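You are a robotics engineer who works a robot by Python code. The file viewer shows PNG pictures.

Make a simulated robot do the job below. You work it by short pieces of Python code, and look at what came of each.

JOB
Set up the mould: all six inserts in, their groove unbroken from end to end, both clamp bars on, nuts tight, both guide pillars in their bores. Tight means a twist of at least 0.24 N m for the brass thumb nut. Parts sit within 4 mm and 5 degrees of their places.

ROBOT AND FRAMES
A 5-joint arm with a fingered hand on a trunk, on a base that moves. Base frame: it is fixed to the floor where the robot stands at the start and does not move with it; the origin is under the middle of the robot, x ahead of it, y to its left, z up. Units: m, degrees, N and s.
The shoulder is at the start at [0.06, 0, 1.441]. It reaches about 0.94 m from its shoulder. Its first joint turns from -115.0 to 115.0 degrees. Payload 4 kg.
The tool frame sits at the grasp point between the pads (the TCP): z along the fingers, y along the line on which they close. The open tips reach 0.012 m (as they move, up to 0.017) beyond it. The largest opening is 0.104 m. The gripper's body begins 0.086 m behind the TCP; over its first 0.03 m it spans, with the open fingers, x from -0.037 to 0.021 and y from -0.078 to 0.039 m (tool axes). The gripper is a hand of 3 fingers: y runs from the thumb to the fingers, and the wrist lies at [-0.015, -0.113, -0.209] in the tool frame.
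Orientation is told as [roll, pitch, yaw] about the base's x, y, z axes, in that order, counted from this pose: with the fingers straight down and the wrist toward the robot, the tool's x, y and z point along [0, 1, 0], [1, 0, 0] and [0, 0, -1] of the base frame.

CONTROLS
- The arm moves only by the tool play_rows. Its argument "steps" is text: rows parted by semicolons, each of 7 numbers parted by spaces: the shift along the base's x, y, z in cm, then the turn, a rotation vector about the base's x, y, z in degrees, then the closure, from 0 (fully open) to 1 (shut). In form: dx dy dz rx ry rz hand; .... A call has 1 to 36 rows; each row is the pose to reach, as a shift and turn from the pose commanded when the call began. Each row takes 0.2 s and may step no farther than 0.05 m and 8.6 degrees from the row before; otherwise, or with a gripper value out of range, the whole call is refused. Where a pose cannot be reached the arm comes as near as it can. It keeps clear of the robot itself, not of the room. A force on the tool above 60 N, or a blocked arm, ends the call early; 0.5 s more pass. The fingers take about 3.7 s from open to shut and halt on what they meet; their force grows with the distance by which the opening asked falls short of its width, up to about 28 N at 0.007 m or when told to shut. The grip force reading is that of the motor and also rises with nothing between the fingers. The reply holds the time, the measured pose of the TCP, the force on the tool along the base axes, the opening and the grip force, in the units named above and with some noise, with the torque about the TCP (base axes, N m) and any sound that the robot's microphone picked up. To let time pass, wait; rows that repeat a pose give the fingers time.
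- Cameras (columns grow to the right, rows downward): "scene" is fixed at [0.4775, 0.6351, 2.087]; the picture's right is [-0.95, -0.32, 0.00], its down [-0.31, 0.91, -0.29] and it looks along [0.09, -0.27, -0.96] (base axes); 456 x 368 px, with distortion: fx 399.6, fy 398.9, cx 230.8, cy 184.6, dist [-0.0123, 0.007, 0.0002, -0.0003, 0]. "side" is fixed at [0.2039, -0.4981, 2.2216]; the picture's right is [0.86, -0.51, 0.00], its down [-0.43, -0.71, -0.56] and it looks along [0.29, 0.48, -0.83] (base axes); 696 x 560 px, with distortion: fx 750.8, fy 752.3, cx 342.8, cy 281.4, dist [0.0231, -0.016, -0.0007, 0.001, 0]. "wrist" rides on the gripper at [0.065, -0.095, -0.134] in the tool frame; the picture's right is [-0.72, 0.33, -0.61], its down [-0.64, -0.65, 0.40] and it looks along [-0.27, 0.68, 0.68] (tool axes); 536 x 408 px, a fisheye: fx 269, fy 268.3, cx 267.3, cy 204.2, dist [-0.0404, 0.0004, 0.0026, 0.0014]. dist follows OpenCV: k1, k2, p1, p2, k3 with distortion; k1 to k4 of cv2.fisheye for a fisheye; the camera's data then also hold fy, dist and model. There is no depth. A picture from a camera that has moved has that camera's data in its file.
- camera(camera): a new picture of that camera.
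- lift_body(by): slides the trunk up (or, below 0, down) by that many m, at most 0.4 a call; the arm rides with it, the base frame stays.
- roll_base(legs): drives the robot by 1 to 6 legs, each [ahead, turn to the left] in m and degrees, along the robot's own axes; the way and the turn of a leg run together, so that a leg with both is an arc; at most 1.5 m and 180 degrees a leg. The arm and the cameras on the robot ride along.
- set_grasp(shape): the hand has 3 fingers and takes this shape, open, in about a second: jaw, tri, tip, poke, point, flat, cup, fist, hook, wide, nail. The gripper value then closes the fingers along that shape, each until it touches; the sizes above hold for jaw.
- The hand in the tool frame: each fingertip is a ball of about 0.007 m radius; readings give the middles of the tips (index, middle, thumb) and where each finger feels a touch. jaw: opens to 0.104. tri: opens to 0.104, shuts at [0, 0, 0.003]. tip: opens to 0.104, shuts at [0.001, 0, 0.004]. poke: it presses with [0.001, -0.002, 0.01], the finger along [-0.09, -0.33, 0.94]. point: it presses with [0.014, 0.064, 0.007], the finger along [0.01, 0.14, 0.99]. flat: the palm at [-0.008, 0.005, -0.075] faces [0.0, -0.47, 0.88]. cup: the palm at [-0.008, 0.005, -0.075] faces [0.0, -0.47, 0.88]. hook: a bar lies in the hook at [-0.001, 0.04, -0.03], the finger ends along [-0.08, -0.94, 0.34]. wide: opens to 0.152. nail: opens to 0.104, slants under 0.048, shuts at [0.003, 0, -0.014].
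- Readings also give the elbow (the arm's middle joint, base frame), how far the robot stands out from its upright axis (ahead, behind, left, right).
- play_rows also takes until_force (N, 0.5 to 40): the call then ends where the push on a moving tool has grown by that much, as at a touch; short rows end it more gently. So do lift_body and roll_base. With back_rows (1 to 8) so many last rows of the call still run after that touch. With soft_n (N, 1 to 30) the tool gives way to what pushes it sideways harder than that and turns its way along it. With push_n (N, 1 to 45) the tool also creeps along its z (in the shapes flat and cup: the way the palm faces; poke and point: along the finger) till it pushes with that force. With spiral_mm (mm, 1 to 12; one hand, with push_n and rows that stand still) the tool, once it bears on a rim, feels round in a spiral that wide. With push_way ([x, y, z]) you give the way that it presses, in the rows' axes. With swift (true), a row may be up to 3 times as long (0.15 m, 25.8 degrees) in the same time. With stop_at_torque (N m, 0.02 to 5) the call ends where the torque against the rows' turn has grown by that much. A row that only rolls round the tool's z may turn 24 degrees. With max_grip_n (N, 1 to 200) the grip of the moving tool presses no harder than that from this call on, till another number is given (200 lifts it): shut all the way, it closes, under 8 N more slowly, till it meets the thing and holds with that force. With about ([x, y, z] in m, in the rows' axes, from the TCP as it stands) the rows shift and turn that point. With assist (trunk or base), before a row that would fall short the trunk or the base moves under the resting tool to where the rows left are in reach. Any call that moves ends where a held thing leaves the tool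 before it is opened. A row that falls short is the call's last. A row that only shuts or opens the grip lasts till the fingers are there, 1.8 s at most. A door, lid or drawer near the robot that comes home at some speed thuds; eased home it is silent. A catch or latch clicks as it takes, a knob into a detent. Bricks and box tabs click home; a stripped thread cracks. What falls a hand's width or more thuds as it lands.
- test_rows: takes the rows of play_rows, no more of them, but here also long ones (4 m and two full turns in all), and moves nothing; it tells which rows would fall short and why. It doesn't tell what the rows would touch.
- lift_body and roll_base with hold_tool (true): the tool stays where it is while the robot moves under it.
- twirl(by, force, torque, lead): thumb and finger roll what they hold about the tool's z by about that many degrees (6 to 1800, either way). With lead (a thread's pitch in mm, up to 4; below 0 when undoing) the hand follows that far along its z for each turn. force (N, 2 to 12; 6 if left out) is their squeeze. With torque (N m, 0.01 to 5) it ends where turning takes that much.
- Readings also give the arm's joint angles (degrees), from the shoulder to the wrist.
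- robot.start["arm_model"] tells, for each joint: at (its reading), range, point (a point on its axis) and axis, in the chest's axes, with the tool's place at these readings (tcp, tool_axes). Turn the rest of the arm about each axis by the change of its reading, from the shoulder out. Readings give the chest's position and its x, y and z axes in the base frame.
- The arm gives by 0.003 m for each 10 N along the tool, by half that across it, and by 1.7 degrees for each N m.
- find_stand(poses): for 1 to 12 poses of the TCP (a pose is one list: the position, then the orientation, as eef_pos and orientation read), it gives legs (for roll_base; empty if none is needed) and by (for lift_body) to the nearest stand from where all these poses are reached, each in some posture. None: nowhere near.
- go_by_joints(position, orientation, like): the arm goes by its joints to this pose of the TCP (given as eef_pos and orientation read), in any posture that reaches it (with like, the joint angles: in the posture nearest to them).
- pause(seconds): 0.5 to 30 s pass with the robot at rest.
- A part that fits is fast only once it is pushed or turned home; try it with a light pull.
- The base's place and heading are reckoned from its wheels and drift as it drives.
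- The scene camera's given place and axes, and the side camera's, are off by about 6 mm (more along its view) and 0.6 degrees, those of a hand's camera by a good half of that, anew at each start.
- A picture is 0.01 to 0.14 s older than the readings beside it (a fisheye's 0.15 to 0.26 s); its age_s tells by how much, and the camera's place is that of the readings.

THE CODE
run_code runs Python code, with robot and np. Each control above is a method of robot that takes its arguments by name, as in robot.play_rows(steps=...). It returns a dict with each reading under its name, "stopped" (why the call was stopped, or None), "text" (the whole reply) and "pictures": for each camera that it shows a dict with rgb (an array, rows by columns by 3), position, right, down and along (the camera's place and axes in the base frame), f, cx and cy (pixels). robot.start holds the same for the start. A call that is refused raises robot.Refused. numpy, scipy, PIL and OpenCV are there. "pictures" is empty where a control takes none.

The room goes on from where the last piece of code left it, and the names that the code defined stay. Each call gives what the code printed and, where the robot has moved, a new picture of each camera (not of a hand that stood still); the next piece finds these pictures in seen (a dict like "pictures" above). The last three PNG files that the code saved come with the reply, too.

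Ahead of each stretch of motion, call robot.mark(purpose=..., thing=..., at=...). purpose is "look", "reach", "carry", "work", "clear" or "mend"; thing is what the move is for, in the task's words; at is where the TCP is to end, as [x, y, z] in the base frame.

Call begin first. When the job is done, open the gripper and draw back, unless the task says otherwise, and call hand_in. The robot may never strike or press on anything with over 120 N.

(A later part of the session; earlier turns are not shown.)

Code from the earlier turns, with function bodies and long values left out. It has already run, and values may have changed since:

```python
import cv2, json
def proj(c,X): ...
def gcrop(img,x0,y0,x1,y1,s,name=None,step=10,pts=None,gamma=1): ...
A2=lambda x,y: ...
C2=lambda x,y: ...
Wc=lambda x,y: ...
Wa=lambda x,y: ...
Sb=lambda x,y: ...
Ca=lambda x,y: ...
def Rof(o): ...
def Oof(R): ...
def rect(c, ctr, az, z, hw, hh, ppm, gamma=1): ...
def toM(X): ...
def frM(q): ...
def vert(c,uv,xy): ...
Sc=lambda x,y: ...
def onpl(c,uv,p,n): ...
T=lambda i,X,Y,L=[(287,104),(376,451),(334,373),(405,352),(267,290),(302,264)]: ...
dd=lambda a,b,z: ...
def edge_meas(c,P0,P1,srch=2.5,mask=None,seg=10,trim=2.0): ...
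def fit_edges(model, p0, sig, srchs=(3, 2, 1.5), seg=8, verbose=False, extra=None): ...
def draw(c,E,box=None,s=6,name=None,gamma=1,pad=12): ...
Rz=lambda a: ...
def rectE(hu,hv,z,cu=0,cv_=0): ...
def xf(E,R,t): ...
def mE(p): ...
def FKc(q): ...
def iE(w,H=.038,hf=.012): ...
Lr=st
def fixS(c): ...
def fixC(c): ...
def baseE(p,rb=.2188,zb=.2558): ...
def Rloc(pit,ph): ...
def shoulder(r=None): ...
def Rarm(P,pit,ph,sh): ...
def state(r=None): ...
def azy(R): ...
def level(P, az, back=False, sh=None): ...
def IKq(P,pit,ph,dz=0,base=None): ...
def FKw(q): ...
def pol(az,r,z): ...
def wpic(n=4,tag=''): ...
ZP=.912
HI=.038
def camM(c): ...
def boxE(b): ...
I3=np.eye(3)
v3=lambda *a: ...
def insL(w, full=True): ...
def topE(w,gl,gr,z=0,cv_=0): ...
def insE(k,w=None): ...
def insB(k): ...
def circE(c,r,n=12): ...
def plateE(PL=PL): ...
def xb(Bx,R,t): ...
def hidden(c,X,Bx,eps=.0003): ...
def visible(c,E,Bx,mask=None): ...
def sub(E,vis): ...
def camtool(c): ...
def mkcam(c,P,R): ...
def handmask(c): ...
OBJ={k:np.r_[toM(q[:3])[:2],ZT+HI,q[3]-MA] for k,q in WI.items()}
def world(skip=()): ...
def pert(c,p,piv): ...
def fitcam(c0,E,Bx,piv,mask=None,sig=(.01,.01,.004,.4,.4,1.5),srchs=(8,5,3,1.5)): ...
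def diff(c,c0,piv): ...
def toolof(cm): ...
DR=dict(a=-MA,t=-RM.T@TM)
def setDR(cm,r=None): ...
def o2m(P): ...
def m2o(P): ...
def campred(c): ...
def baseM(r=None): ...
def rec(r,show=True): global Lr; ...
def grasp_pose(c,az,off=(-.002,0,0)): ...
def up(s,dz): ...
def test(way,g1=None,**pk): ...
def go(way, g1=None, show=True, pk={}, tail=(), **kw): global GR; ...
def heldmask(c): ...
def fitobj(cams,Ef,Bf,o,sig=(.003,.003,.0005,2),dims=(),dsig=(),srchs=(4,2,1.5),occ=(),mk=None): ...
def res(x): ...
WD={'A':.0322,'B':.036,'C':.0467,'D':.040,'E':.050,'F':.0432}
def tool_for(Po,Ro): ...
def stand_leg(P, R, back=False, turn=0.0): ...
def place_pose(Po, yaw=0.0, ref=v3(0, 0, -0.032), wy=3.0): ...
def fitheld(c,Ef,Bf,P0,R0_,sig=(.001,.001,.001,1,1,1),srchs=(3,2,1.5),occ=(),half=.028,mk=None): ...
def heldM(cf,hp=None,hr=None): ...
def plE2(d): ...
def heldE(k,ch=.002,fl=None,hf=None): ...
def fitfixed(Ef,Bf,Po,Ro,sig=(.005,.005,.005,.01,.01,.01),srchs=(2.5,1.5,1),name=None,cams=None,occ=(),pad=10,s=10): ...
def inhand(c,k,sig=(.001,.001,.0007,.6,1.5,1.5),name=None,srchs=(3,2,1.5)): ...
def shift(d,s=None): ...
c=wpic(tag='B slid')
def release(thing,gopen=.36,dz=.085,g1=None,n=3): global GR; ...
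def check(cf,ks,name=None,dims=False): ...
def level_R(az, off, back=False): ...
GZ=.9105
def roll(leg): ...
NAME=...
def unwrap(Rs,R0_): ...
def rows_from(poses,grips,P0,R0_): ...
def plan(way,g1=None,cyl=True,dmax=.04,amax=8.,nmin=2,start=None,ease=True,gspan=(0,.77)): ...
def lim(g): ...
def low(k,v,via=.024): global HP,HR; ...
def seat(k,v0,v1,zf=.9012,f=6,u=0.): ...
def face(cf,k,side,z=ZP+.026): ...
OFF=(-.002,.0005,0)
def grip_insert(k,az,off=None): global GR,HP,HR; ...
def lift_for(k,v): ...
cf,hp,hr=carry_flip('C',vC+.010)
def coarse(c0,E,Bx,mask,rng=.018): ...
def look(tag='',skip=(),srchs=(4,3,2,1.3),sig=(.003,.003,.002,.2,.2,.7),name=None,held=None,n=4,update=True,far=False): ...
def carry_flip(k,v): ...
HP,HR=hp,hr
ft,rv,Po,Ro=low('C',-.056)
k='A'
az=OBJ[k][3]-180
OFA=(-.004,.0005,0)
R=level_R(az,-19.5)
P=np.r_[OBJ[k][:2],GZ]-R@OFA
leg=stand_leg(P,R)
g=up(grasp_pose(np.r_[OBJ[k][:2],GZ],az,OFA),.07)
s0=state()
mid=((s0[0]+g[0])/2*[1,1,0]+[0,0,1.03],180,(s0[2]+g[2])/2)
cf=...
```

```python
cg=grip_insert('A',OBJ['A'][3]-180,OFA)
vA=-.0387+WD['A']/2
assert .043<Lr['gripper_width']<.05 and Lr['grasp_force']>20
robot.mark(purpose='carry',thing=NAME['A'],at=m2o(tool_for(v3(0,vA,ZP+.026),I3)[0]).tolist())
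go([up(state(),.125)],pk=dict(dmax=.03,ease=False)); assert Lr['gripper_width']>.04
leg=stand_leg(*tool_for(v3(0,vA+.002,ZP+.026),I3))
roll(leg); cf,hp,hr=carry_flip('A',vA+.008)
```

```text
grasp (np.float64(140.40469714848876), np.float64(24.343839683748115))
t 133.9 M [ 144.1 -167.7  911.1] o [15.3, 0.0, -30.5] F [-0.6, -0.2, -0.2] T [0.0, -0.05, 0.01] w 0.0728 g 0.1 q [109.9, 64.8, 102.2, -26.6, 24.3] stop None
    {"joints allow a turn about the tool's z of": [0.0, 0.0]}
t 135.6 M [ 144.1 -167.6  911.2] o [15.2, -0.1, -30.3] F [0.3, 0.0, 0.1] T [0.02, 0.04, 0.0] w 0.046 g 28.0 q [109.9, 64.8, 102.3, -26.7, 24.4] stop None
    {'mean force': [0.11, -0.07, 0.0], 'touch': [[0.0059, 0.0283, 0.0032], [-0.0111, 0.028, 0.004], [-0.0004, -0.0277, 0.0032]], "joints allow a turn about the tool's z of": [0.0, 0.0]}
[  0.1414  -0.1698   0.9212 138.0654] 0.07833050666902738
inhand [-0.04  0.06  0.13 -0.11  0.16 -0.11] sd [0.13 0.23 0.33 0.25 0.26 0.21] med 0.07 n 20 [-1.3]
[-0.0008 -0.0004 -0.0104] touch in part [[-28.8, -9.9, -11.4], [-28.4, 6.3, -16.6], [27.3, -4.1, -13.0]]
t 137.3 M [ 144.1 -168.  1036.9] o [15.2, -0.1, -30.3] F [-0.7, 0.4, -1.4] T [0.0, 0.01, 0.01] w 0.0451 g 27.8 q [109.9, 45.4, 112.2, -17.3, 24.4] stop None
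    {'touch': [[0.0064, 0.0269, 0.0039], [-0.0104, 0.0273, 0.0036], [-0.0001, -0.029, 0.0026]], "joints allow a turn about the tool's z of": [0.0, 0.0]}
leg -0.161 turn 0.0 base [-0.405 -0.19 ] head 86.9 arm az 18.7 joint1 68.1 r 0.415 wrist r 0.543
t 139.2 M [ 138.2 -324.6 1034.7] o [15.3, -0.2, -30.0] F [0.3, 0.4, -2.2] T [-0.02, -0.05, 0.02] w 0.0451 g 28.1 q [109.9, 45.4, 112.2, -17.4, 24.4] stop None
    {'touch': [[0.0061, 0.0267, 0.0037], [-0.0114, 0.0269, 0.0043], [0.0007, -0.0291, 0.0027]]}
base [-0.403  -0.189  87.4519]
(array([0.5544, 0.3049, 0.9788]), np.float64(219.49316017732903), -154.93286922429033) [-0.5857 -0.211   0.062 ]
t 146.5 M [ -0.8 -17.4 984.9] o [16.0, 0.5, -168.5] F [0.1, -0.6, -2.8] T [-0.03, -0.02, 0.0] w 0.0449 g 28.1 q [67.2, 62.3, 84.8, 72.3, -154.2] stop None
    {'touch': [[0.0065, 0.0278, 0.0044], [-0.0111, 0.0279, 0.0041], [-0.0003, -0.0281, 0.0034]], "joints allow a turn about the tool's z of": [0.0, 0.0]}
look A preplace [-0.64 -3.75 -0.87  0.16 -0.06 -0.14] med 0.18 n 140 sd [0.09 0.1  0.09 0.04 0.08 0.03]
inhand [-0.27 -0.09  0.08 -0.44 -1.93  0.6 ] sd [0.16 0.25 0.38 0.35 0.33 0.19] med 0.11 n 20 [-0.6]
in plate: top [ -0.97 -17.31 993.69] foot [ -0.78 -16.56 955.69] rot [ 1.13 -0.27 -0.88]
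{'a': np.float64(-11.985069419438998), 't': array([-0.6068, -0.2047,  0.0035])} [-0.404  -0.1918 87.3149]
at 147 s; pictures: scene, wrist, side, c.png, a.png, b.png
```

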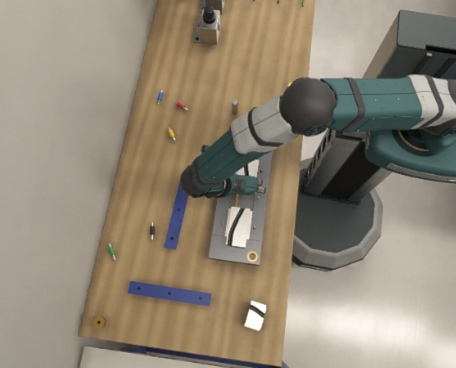

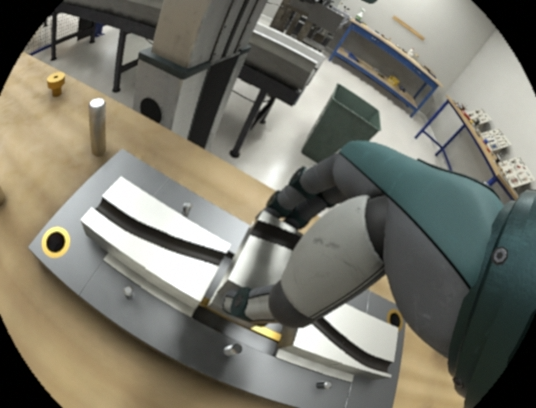

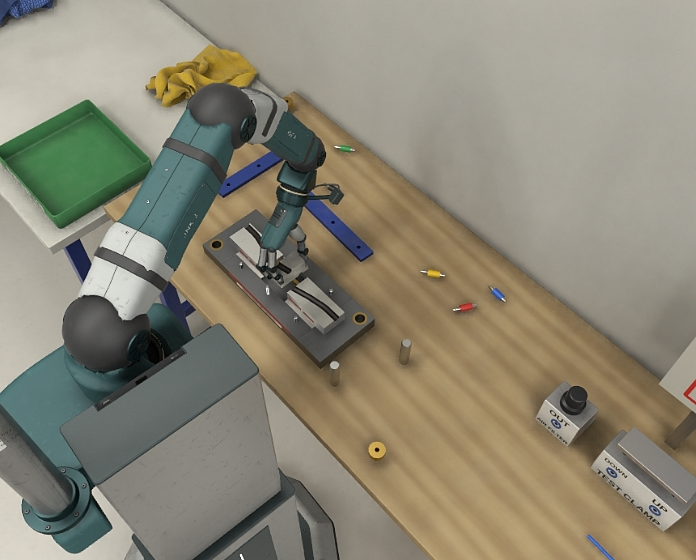

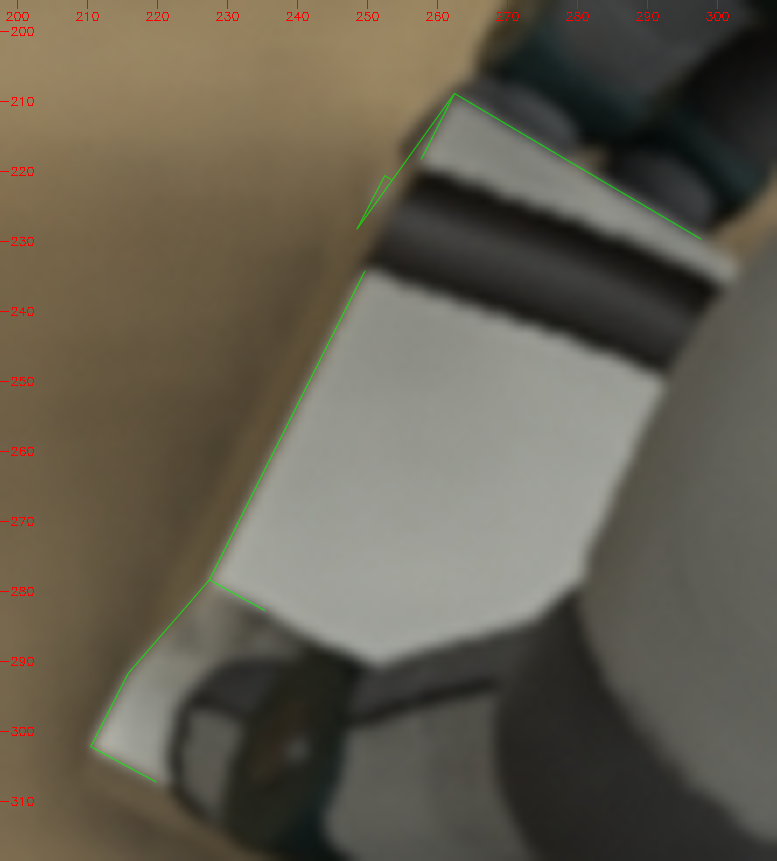

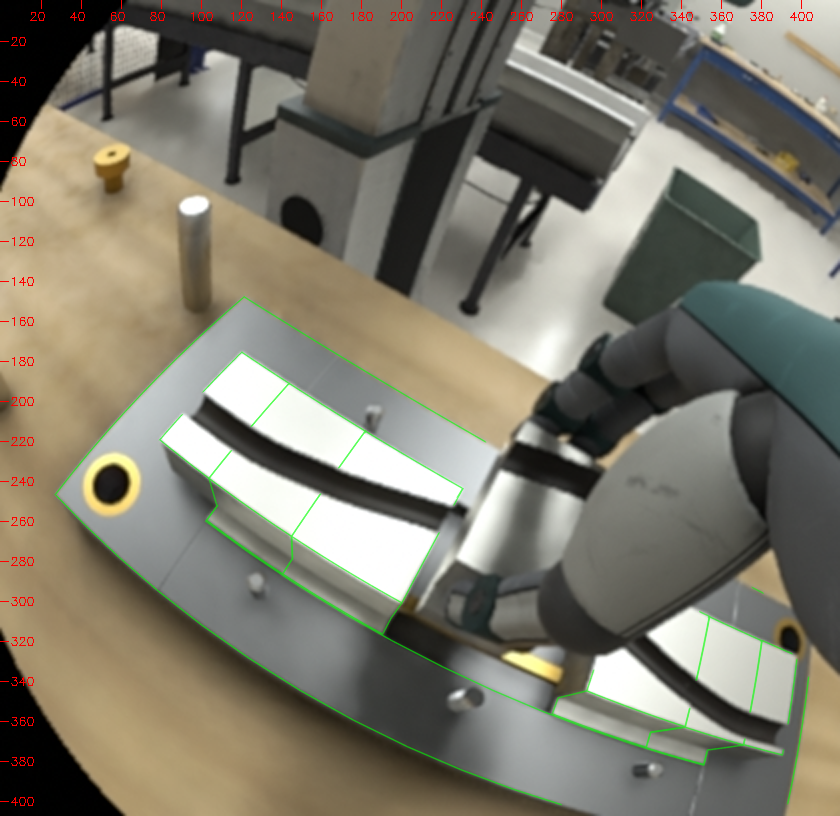

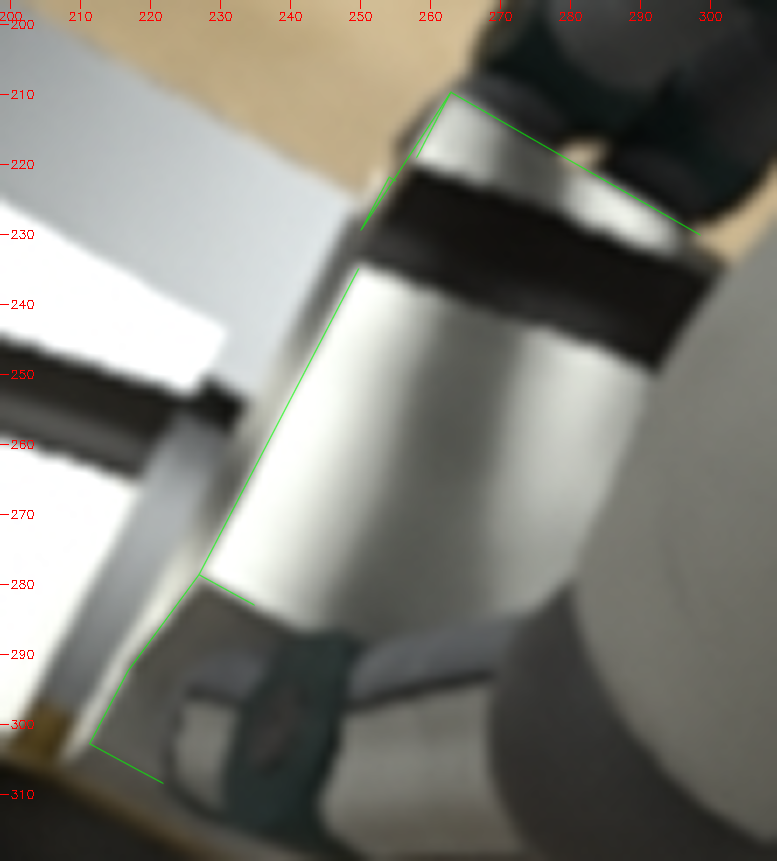

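```python
_inh=inhand
def inhand(c,k,sig=(.001,.001,.0007,.4,.4,1.5),**kw): return _inh(c,k,sig=sig,**kw)
HP,HR=inhand(cf,'A')
ft,rv,Po,Ro=low('A',vA+.0035)
if abs(ft[0])<.002 and abs(rv[2])<1.6 and Lr['stopped'] is None:
    Po=seat('A',vA+.003,vA-.0008)
```

```text
inhand [-0.25 -0.12  0.03 -0.35 -1.87  0.61] sd [0.16 0.26 0.37 0.34 0.33 0.2 ] med 0.11 n 20 [-0.7]
(np.float64(219.9145781867324), -156.19496677255518) [ 1.9021  0.6252 -0.2031]
t 148.8 M [  0.3 -24.3 945. ] o [15.2, -0.4, -167.6] F [0.3, -0.3, -2.4] T [0.01, -0.02, 0.04] w 0.0449 g 27.8 q [67.7, 68.0, 81.1, 70.8, -156.1] stop None
    {'touch': [[0.0062, 0.0279, 0.0036], [-0.0107, 0.0277, 0.0037], [0.0, -0.028, 0.0019]], "joints allow a turn about the tool's z of": [0.0, 0.0]}
look A low [-0.04  0.54 -0.58  0.27 -0.05 -0.02] med 0.18 n 145 sd [0.05 0.07 0.08 0.03 0.06 0.02]
inhand [ 0.01  0.12  0.06 -0.1  -0.19  0.02] sd [0.15 0.25 0.36 0.28 0.35 0.22] med 0.11 n 19 [-0.4]
in plate: top [  0.69 -20.07 954.17] foot [  0.25 -18.63 916.2 ] rot [ 2.17  0.66 -0.04]
t 151.1 M [ -1.1 -27.8 929.1] o [14.7, -0.5, -167.5] F [-3.7, 3.9, -0.3] T [-0.03, 0.05, -0.07] w 0.0449 g 28.0 q [68.3, 69.9, 79.9, 70.0, -156.8] stop stopped in row 9: the force on the tool changed by as much as was asked; the commanded pose now lies on the row's line, as far along as the tool got
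    {'touch': [[0.0056, 0.027, 0.004], [-0.0128, 0.0282, 0.0042], [-0.0003, -0.0284, 0.0028]], "joints allow a turn about the tool's z of": [0.0, 0.0], 'stopped in row 9': "the force on the tool changed by as much as was asked; the commanded pose now lies on the row's line, as far along as the tool got"}
look A down [ 1.55  0.92  1.26  0.13 -0.1  -0.04] med 0.18 n 146 sd [0.04 0.1  0.08 0.05 0.05 0.03]
inhand [-0.65  0.05 -0.16 -0.07  3.33 -0.12] sd [0.13 0.22 0.32 0.26 0.42 0.18] med 0.07 n 19 [0.3]
in plate: top [  0.83 -22.54 940.04] foot [  0.3  -23.08 902.05] rot [-0.81  0.79  0.11]
at 151 s; pictures: scene, wrist, side, b.png, a.png
```

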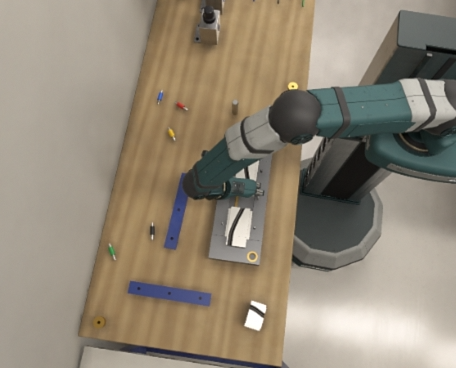

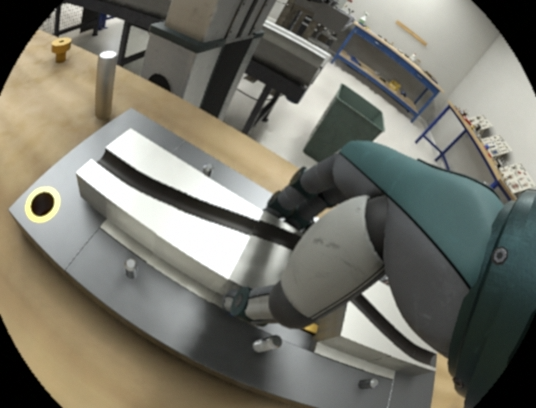

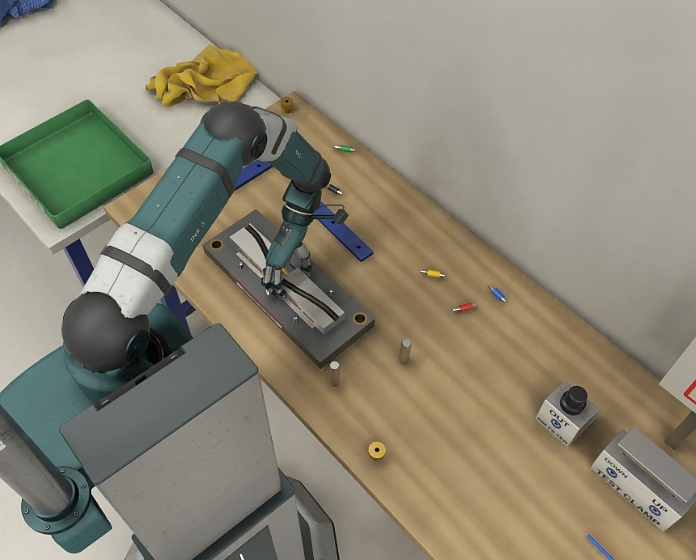

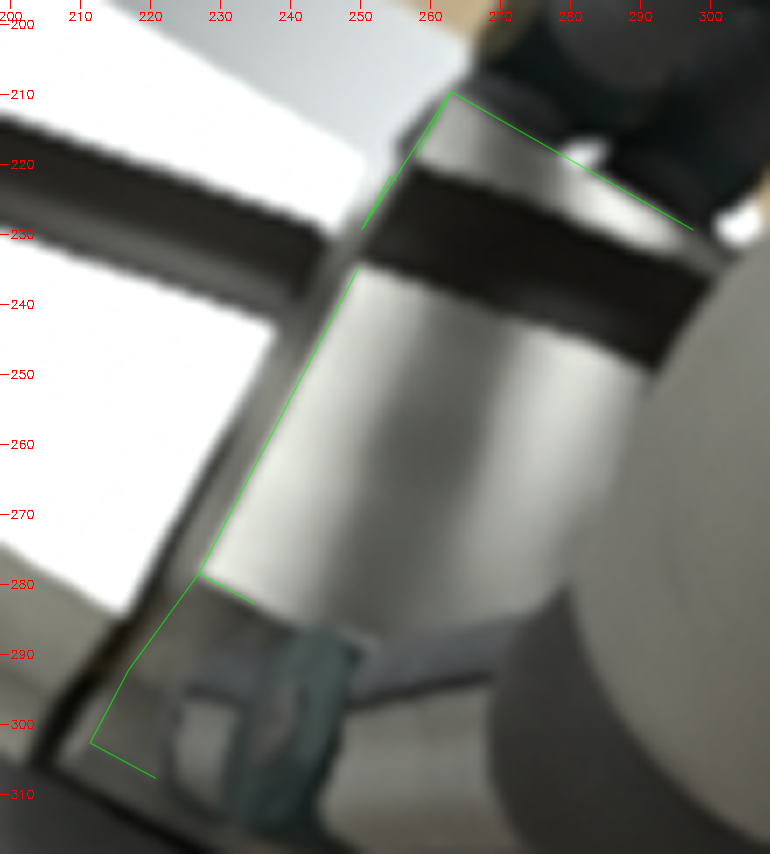

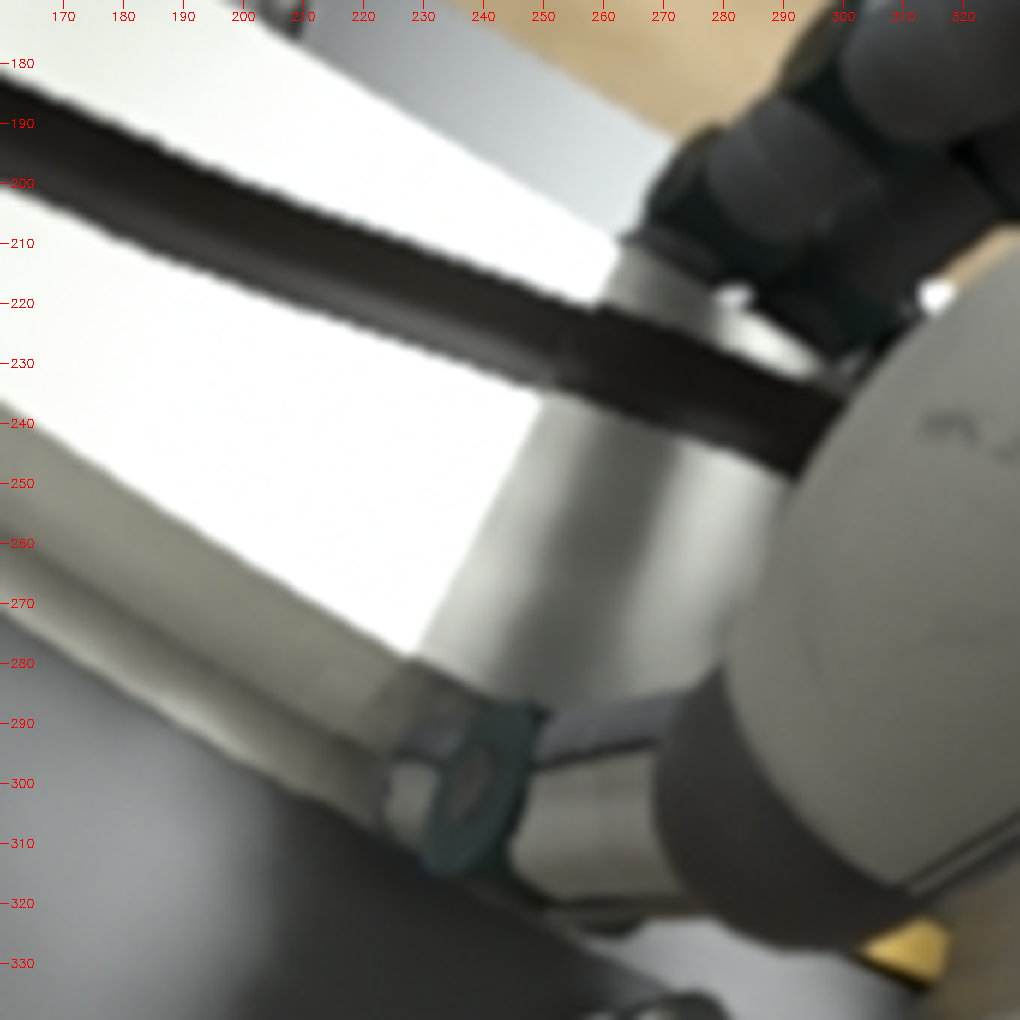

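```python
release(NAME['A'],gopen=.39,g1=.2)
OBJ['A']=v3(0,-.0225,ZP+.026,0)
cf=look('A left',skip='AFgh'); gcrop(cf['rgb'],60,160,360,390,4,'c.png'); face(cf,'A',1); face(cf,'E',-1)
k='F'; az=OBJ[k][3]; R=level_R(az,17); P=np.r_[OBJ[k][:2],GZ]-R@OFF
leg=stand_leg(P,R)
robot.mark(purpose='reach',thing=NAME[k],at=m2o(P).tolist())
roll(leg)
g=up(grasp_pose(np.r_[OBJ[k][:2],GZ],az,OFF),.07); print(g,IKq(*g),IKq(*up(g,-.07)))
s0=state(); mid=((s0[0]+g[0])/2*[1,1,0]+[0,0,1.04],180,(s0[2]+g[2])/2); print(IKq(*mid))
if test([mid,g]):
    go([mid,g]); cf=look('F pre',far=True,name='a.png'); check(cf,'F','b.png',True); print(DR,baseM())
```

```text
t 153.9 M [   1.2  -26.2 1015. ] o [14.7, -0.4, -167.5] F [0.7, 0.7, 0.5] T [-0.02, -0.01, 0.01] w 0.0849 g 0.1 q [68.3, 58.2, 86.9, 74.7, -156.8] stop None
    {"joints allow a turn about the tool's z of": [0.0, 0.0]}
look A left [-1.08 -1.1  -1.24  0.28  0.01 -0.  ] med 0.18 n 129 sd [0.14 0.25 0.13 0.06 0.08 0.03]
A 1 []
E -1 [[22.2, 39.0]]
leg -0.175 turn 0.0 base [-0.412 -0.365] head 87.3 arm az 62.9 joint1 24.3 r 0.719 wrist r 0.601
t 155.7 M [  -9.9 -203.2 1013.7] o [14.7, -0.4, -167.4] F [-1.0, -0.1, 0.2] T [0.02, -0.01, 0.01] w 0.0849 g 0.0 q [68.3, 58.1, 87.0, 74.7, -156.8] stop None
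base [-0.411  -0.3701 87.3524]
(array([0.3996, 0.6358, 0.9771]), np.float64(141.06167504894813), np.float64(-21.183576947061113)) (array([ 24.2012,  69.8283,  66.3427,   4.8907, -21.1836]), np.float64(3.6461543476492e-11)) (array([ 24.2024,  79.9436,  58.4755,   2.6425, -21.1836]), np.float64(2.4395803872221524e-09))
(array([ 37.3818,  49.2876,  91.2154,  39.4969, -88.9368]), np.float64(1.0834066437236877e-11))
t 160.0 M [-83.4 335.6 981.3] o [-13.2, 0.0, 92.1] F [0.3, 0.1, -0.3] T [0.01, -0.01, 0.01] w 0.0847 g 0.2 q [23.9, 69.7, 66.4, 5.0, -21.3] stop None
    {"joints allow a turn about the tool's z of": [0.0, 0.0]}
look F pre [ 0.86 -0.67 -1.34  0.19 -0.18  0.02] med 0.18 n 37 sd [0.23 0.25 0.43 0.18 0.11 0.05]
F [-80.64 335.06 919.52  80.33  44.05] sd [0.22 0.13 0.36 0.15 0.17] med 0.04
{'a': np.float64(-12.023616648213121), 't': array([-0.6055, -0.2045,  0.0016])} [-0.4098 -0.3708 87.3764]
at 160 s; pictures: scene, wrist, side, c.png, a.png, b.png
```

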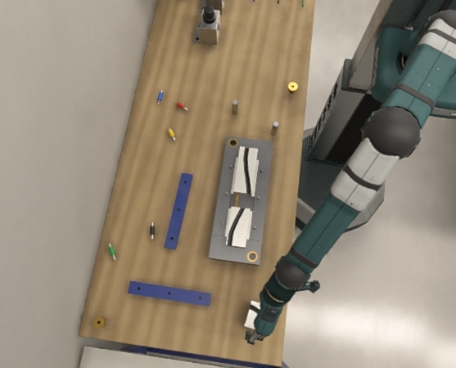

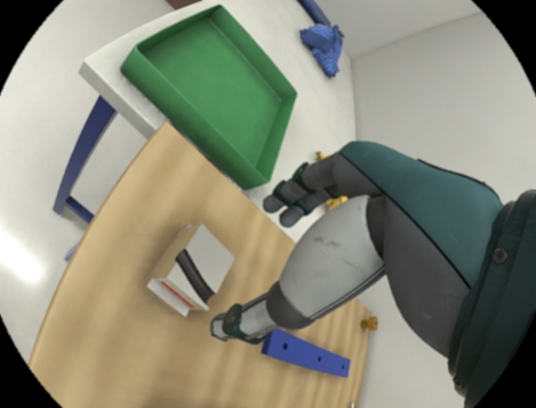

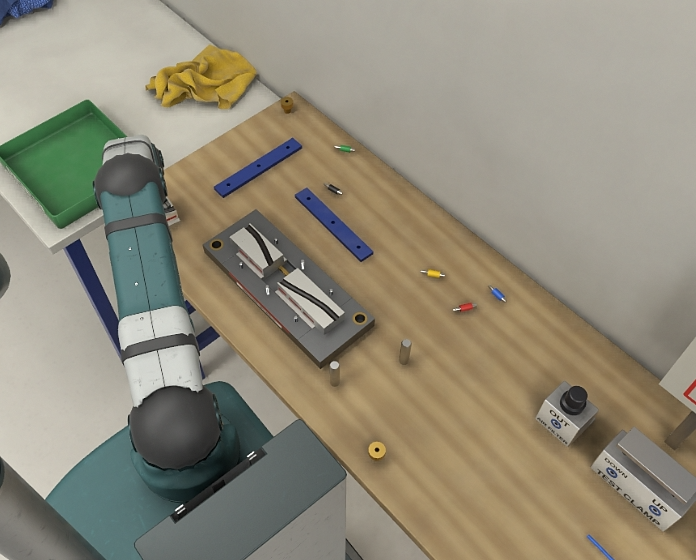

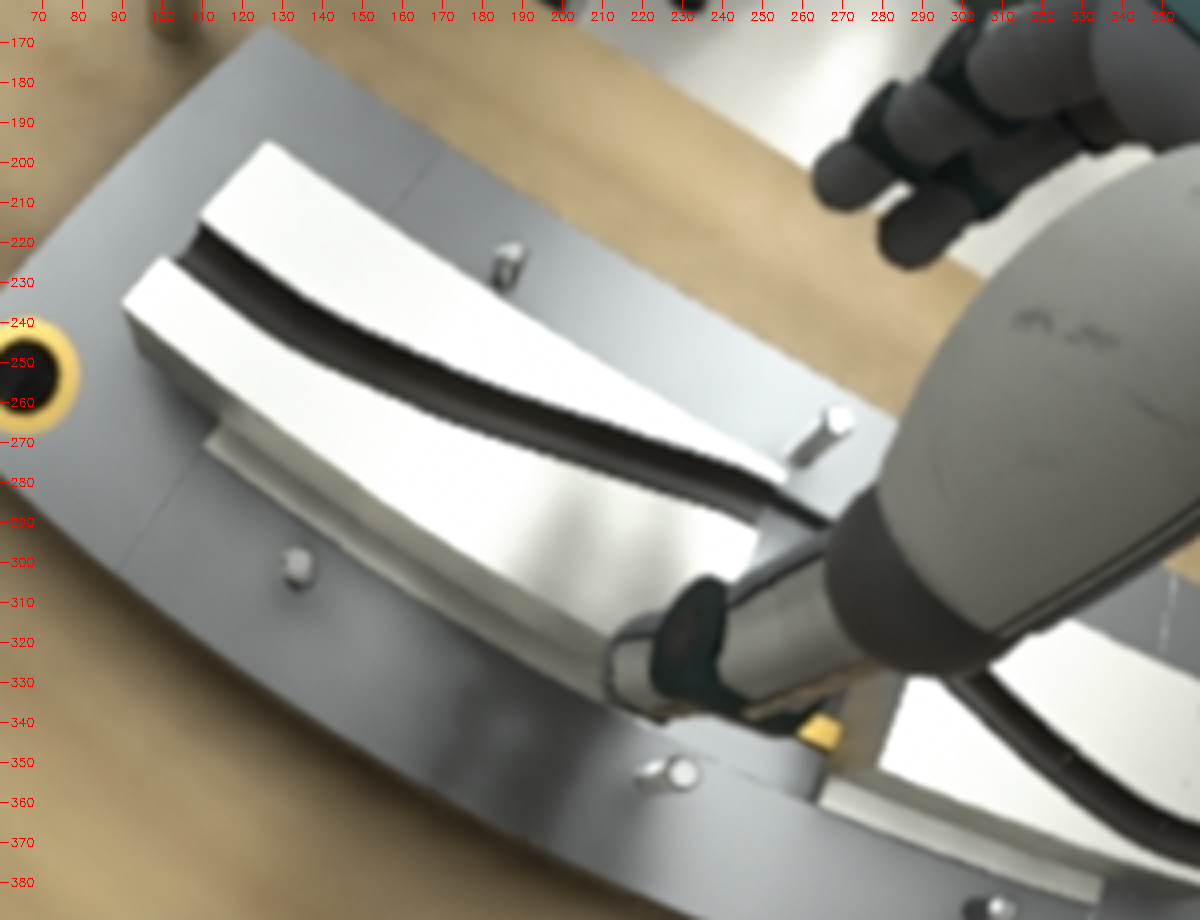

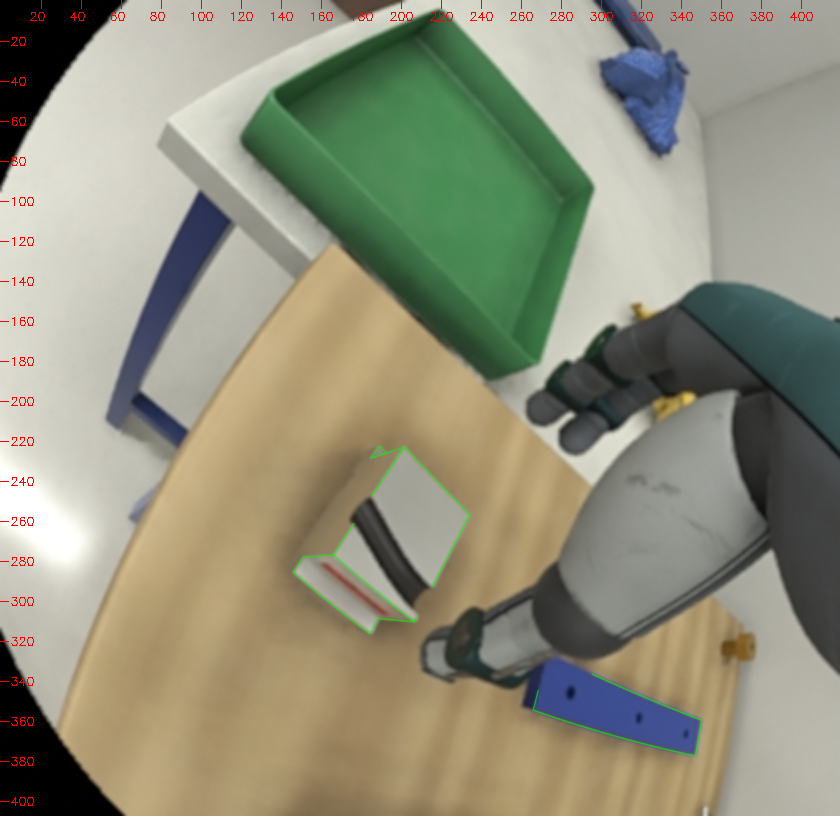

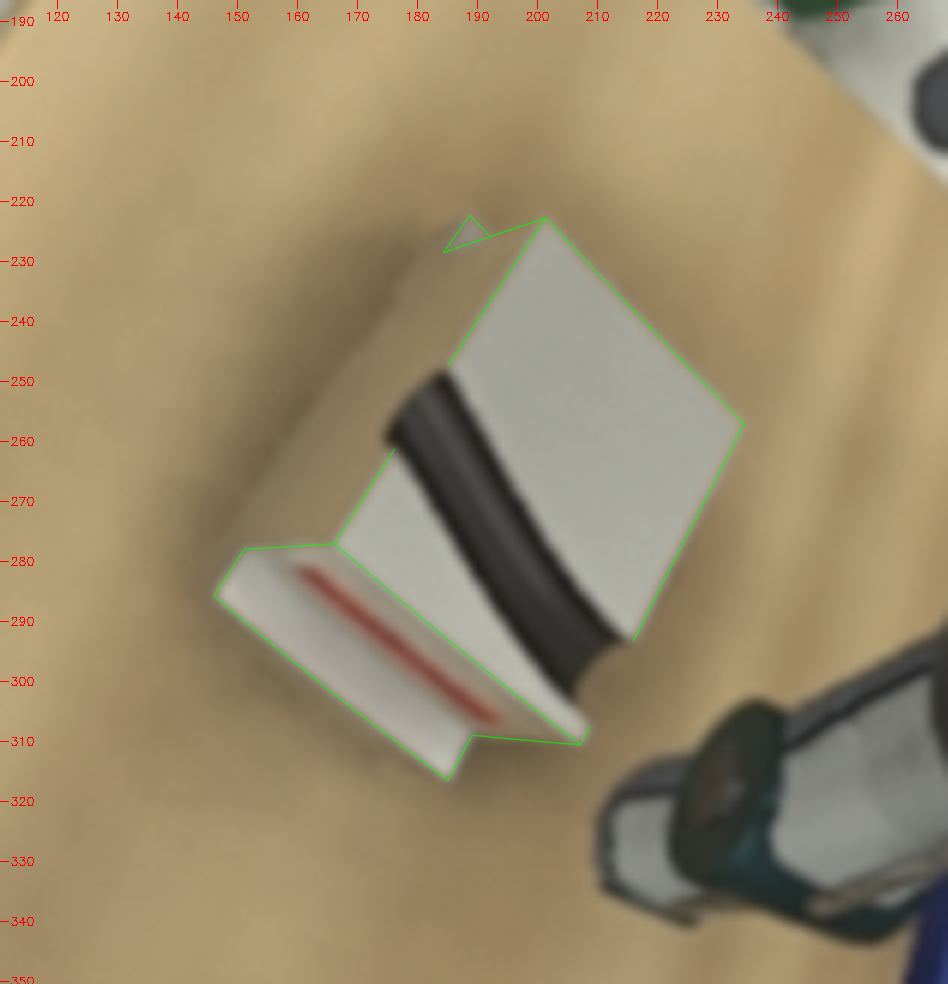

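```python
WD.update(F=.044,C=.047,A=.032); OBJ['A'][1]=-.0226
cg=grip_insert('F',OBJ['F'][3],(-.003,.0005,0))
vF=.0165
assert .043<Lr['gripper_width']<.05 and Lr['grasp_force']>20
robot.mark(purpose='carry',thing=NAME['F'],at=m2o(tool_for(v3(0,vF,ZP+.026),I3)[0]).tolist())
s0=state(); go([up(s0,.05),(pol(45,.54,1.025),s0[1],s0[2])],pk=dict(ease=False)); assert Lr['gripper_width']>.04
c=wpic(); HP,HR=inhand(c,'F')
leg=stand_leg(*tool_for(v3(0,vF,ZP+.026),I3))
roll([leg[0]+.003,0]); cf,hp,hr=carry_flip('F',vF); face(cf,'E',-1); face(cf,'A',1)
HP,HR=hp,hr; g=place_pose(v3(0,vF,.9415+HI)); print(place_pose.err)
```

```text
grasp (np.float64(141.00520986134057), np.float64(-21.479528889321102))
t 161.5 M [-83.  333.9 910.5] o [-13.1, 0.1, 92.1] F [-0.5, -0.2, 0.1] T [-0.03, -0.05, 0.02] w 0.0632 g 0.1 q [23.9, 79.3, 59.4, 2.3, -21.2] stop None
    {'touch': [None, None, [0.0, -0.0265, 0.004]], "joints allow a turn about the tool's z of": [0.0, 0.0]}
Traceback (most recent call last):
  File "code48", line 3, in <module>
    cg=grip_insert('F',OBJ['F'][3],(-.003,.0005,0))
  File "code41", line 8, in grip_insert
    assert Lr['stopped'] is None and np.linalg.norm(Lr['force'])<4 and not Lr.get('touch')
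           ^^^^^^^^^^^^^^^^^^^^^^^^^^^^^^^^^^^^^^^^^^^^^^^^^^^^^^^^^^^^^^^^^^^^^^^^^^^^^^^
AssertionError
at 162 s; pictures: scene, wrist, side
```

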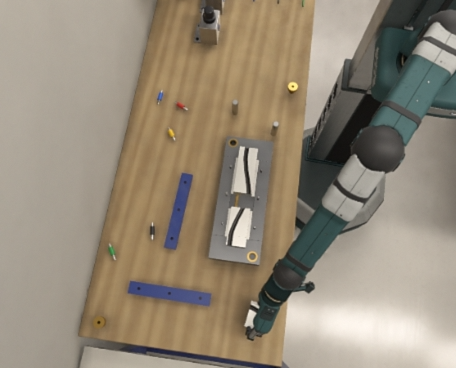

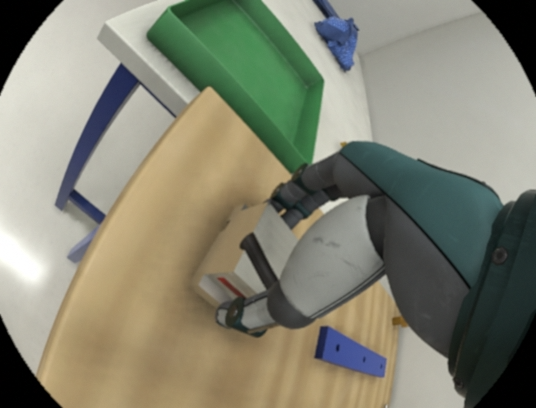

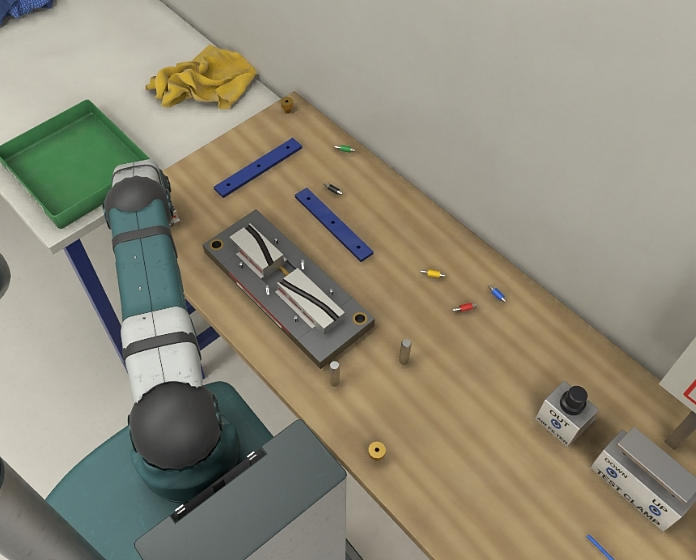

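```python
k='F'
rec(robot.play_rows(steps='0 0 0 0 0 0 1')); GR=1.
cg=campred(wpic(tag=k+' closed'))
p,Ev,inf=fitobj([cg],lambda:insE(k),insB(k),OBJ[k],sig=(.003,.003,.0015,3),mk=heldmask); print(p,inf['med'])
P,R=toolof(cg); HP,HR=R.T@(p[:3]-P),R.T@Rz(p[3]); HP,HR=inhand(cg,k,sig=(.001,.001,.001,.3,.3,1.5),name='c.png')
print(HP,'touch in part',((np.array(Lr['touch'])-HP)@HR*1000).round(1).tolist()); OBJ.pop(k)
vF=.0165
assert .043<Lr['gripper_width']<.05 and Lr['grasp_force']>20
robot.mark(purpose='carry',thing=NAME['F'],at=m2o(tool_for(v3(0,vF,ZP+.026),I3)[0]).tolist())
s0=state(); go([up(s0,.05),(pol(45,.54,1.025),s0[1],s0[2])],pk=dict(ease=False)); assert Lr['gripper_width']>.04
c=wpic(); HP,HR=inhand(c,'F')
leg=stand_leg(*tool_for(v3(0,vF,ZP+.026),I3))
roll([leg[0]+.003,0]); cf,hp,hr=carry_flip('F',vF); face(cf,'E',-1); face(cf,'A',1)
HP,HR=hp,hr; g=place_pose(v3(0,vF,.9415+HI)); print(place_pose.err)
```

```text
t 163.3 M [-83.1 334.5 910.7] o [-13.1, 0.1, 92.1] F [0.1, 0.9, 1.2] T [-0.03, 0.0, -0.01] w 0.0459 g 28.4 q [23.8, 79.4, 59.3, 2.4, -21.2] stop None
    {'mean force': [0.04, 0.04, 0.09], 'touch': [[0.0054, 0.028, 0.0038], [-0.0115, 0.0278, 0.0042], [-0.0002, -0.0279, 0.0025]], "joints allow a turn about the tool's z of": [0.0, 0.0]}
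[-0.0797  0.3339  0.9193 80.3918] 0.08542556950732044
inhand [ 0.06 -0.15 -0.14  0.06  0.13  0.06] sd [0.15 0.23 0.32 0.21 0.25 0.18] med 0.08 n 26 [0.3]
[-0.0052 -0.0002 -0.0077] touch in part [[28.2, 7.6, -13.7], [27.9, -9.0, -10.2], [-27.7, 2.7, -11.1]]
t 165.7 M [ -18.6   65.3 1026.8] o [-13.1, 0.1, 72.8] F [-0.5, 0.1, -3.5] T [0.02, 0.0, 0.01] w 0.0446 g 27.8 q [43.3, 43.7, 115.7, -18.3, -21.3] stop None
    {'touch': [[0.0064, 0.0278, 0.0037], [-0.0108, 0.0279, 0.0045], [-0.0009, -0.0284, 0.0028]], "joints allow a turn about the tool's z of": [0.0, 0.0]}
inhand [-0.09 -0.16  0.33 -0.19  0.42  0.84] sd [0.12 0.15 0.25 0.25 0.29 0.17] med 0.06 n 24 [-0.1]
leg 0.449 turn 0.0 base [-0.389  0.078] head 87.4 arm az -17.0 joint1 104.4 r 0.404 wrist r 0.288
t 168.2 M [   5.   502.9 1026.1] o [-13.1, 0.3, 72.4] F [-0.4, 0.9, -1.8] T [-0.02, 0.02, -0.02] w 0.0445 g 28.2 q [43.3, 43.7, 115.6, -18.0, -21.4] stop None
    {'touch': [[0.006, 0.028, 0.0046], [-0.0114, 0.0276, 0.0043], [-0.0002, -0.0274, 0.0035]]}
base [-0.3898  0.0701 86.6764]
(array([0.5457, 0.3454, 0.983 ]), np.float64(141.3237778655021), -21.07753607684102) [ 0.6682 -0.1902  0.055 ]
t 171.9 M [  0.5  18.4 984.2] o [-13.0, 0.0, 12.5] F [0.9, 0.6, -2.2] T [-0.02, 0.02, 0.02] w 0.0445 g 27.9 q [103.0, 44.7, 138.3, -41.9, -20.9] stop None
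    {'touch': [[0.0063, 0.0275, 0.004], [-0.01, 0.0281, 0.0041], [-0.0015, -0.0284, 0.0029]], "joints allow a turn about the tool's z of": [0.0, 0.0]}
look F preplace [ 2.19  3.31  2.29 -0.12 -0.08 -0.02] med 0.16 n 154 sd [0.08 0.09 0.09 0.04 0.06 0.03]
inhand [-0.57  0.31  0.01 -0.02  0.29 -0.82] sd [0.13 0.23 0.32 0.23 0.33 0.2 ] med 0.15 n 22 [-0.7]
in plate: top [  2.75  17.69 995.04] foot [  2.96  18.23 957.05] rot [ 0.81 -0.33  0.73]
{'a': np.float64(-12.046224402047384), 't': array([-0.6034, -0.201 ,  0.0039])} [-0.3876  0.0734 86.6538]
E -1 [[-23.5, 39.6], [-17.5, 39.6], [6.6, 39.7], [14.5, 39.8], [22.2, 40.0]]
A 1 []
[ 1.0603 -0.31    0.0882]
at 172 s; pictures: scene, wrist, side, c.png, a.png, b.png
```

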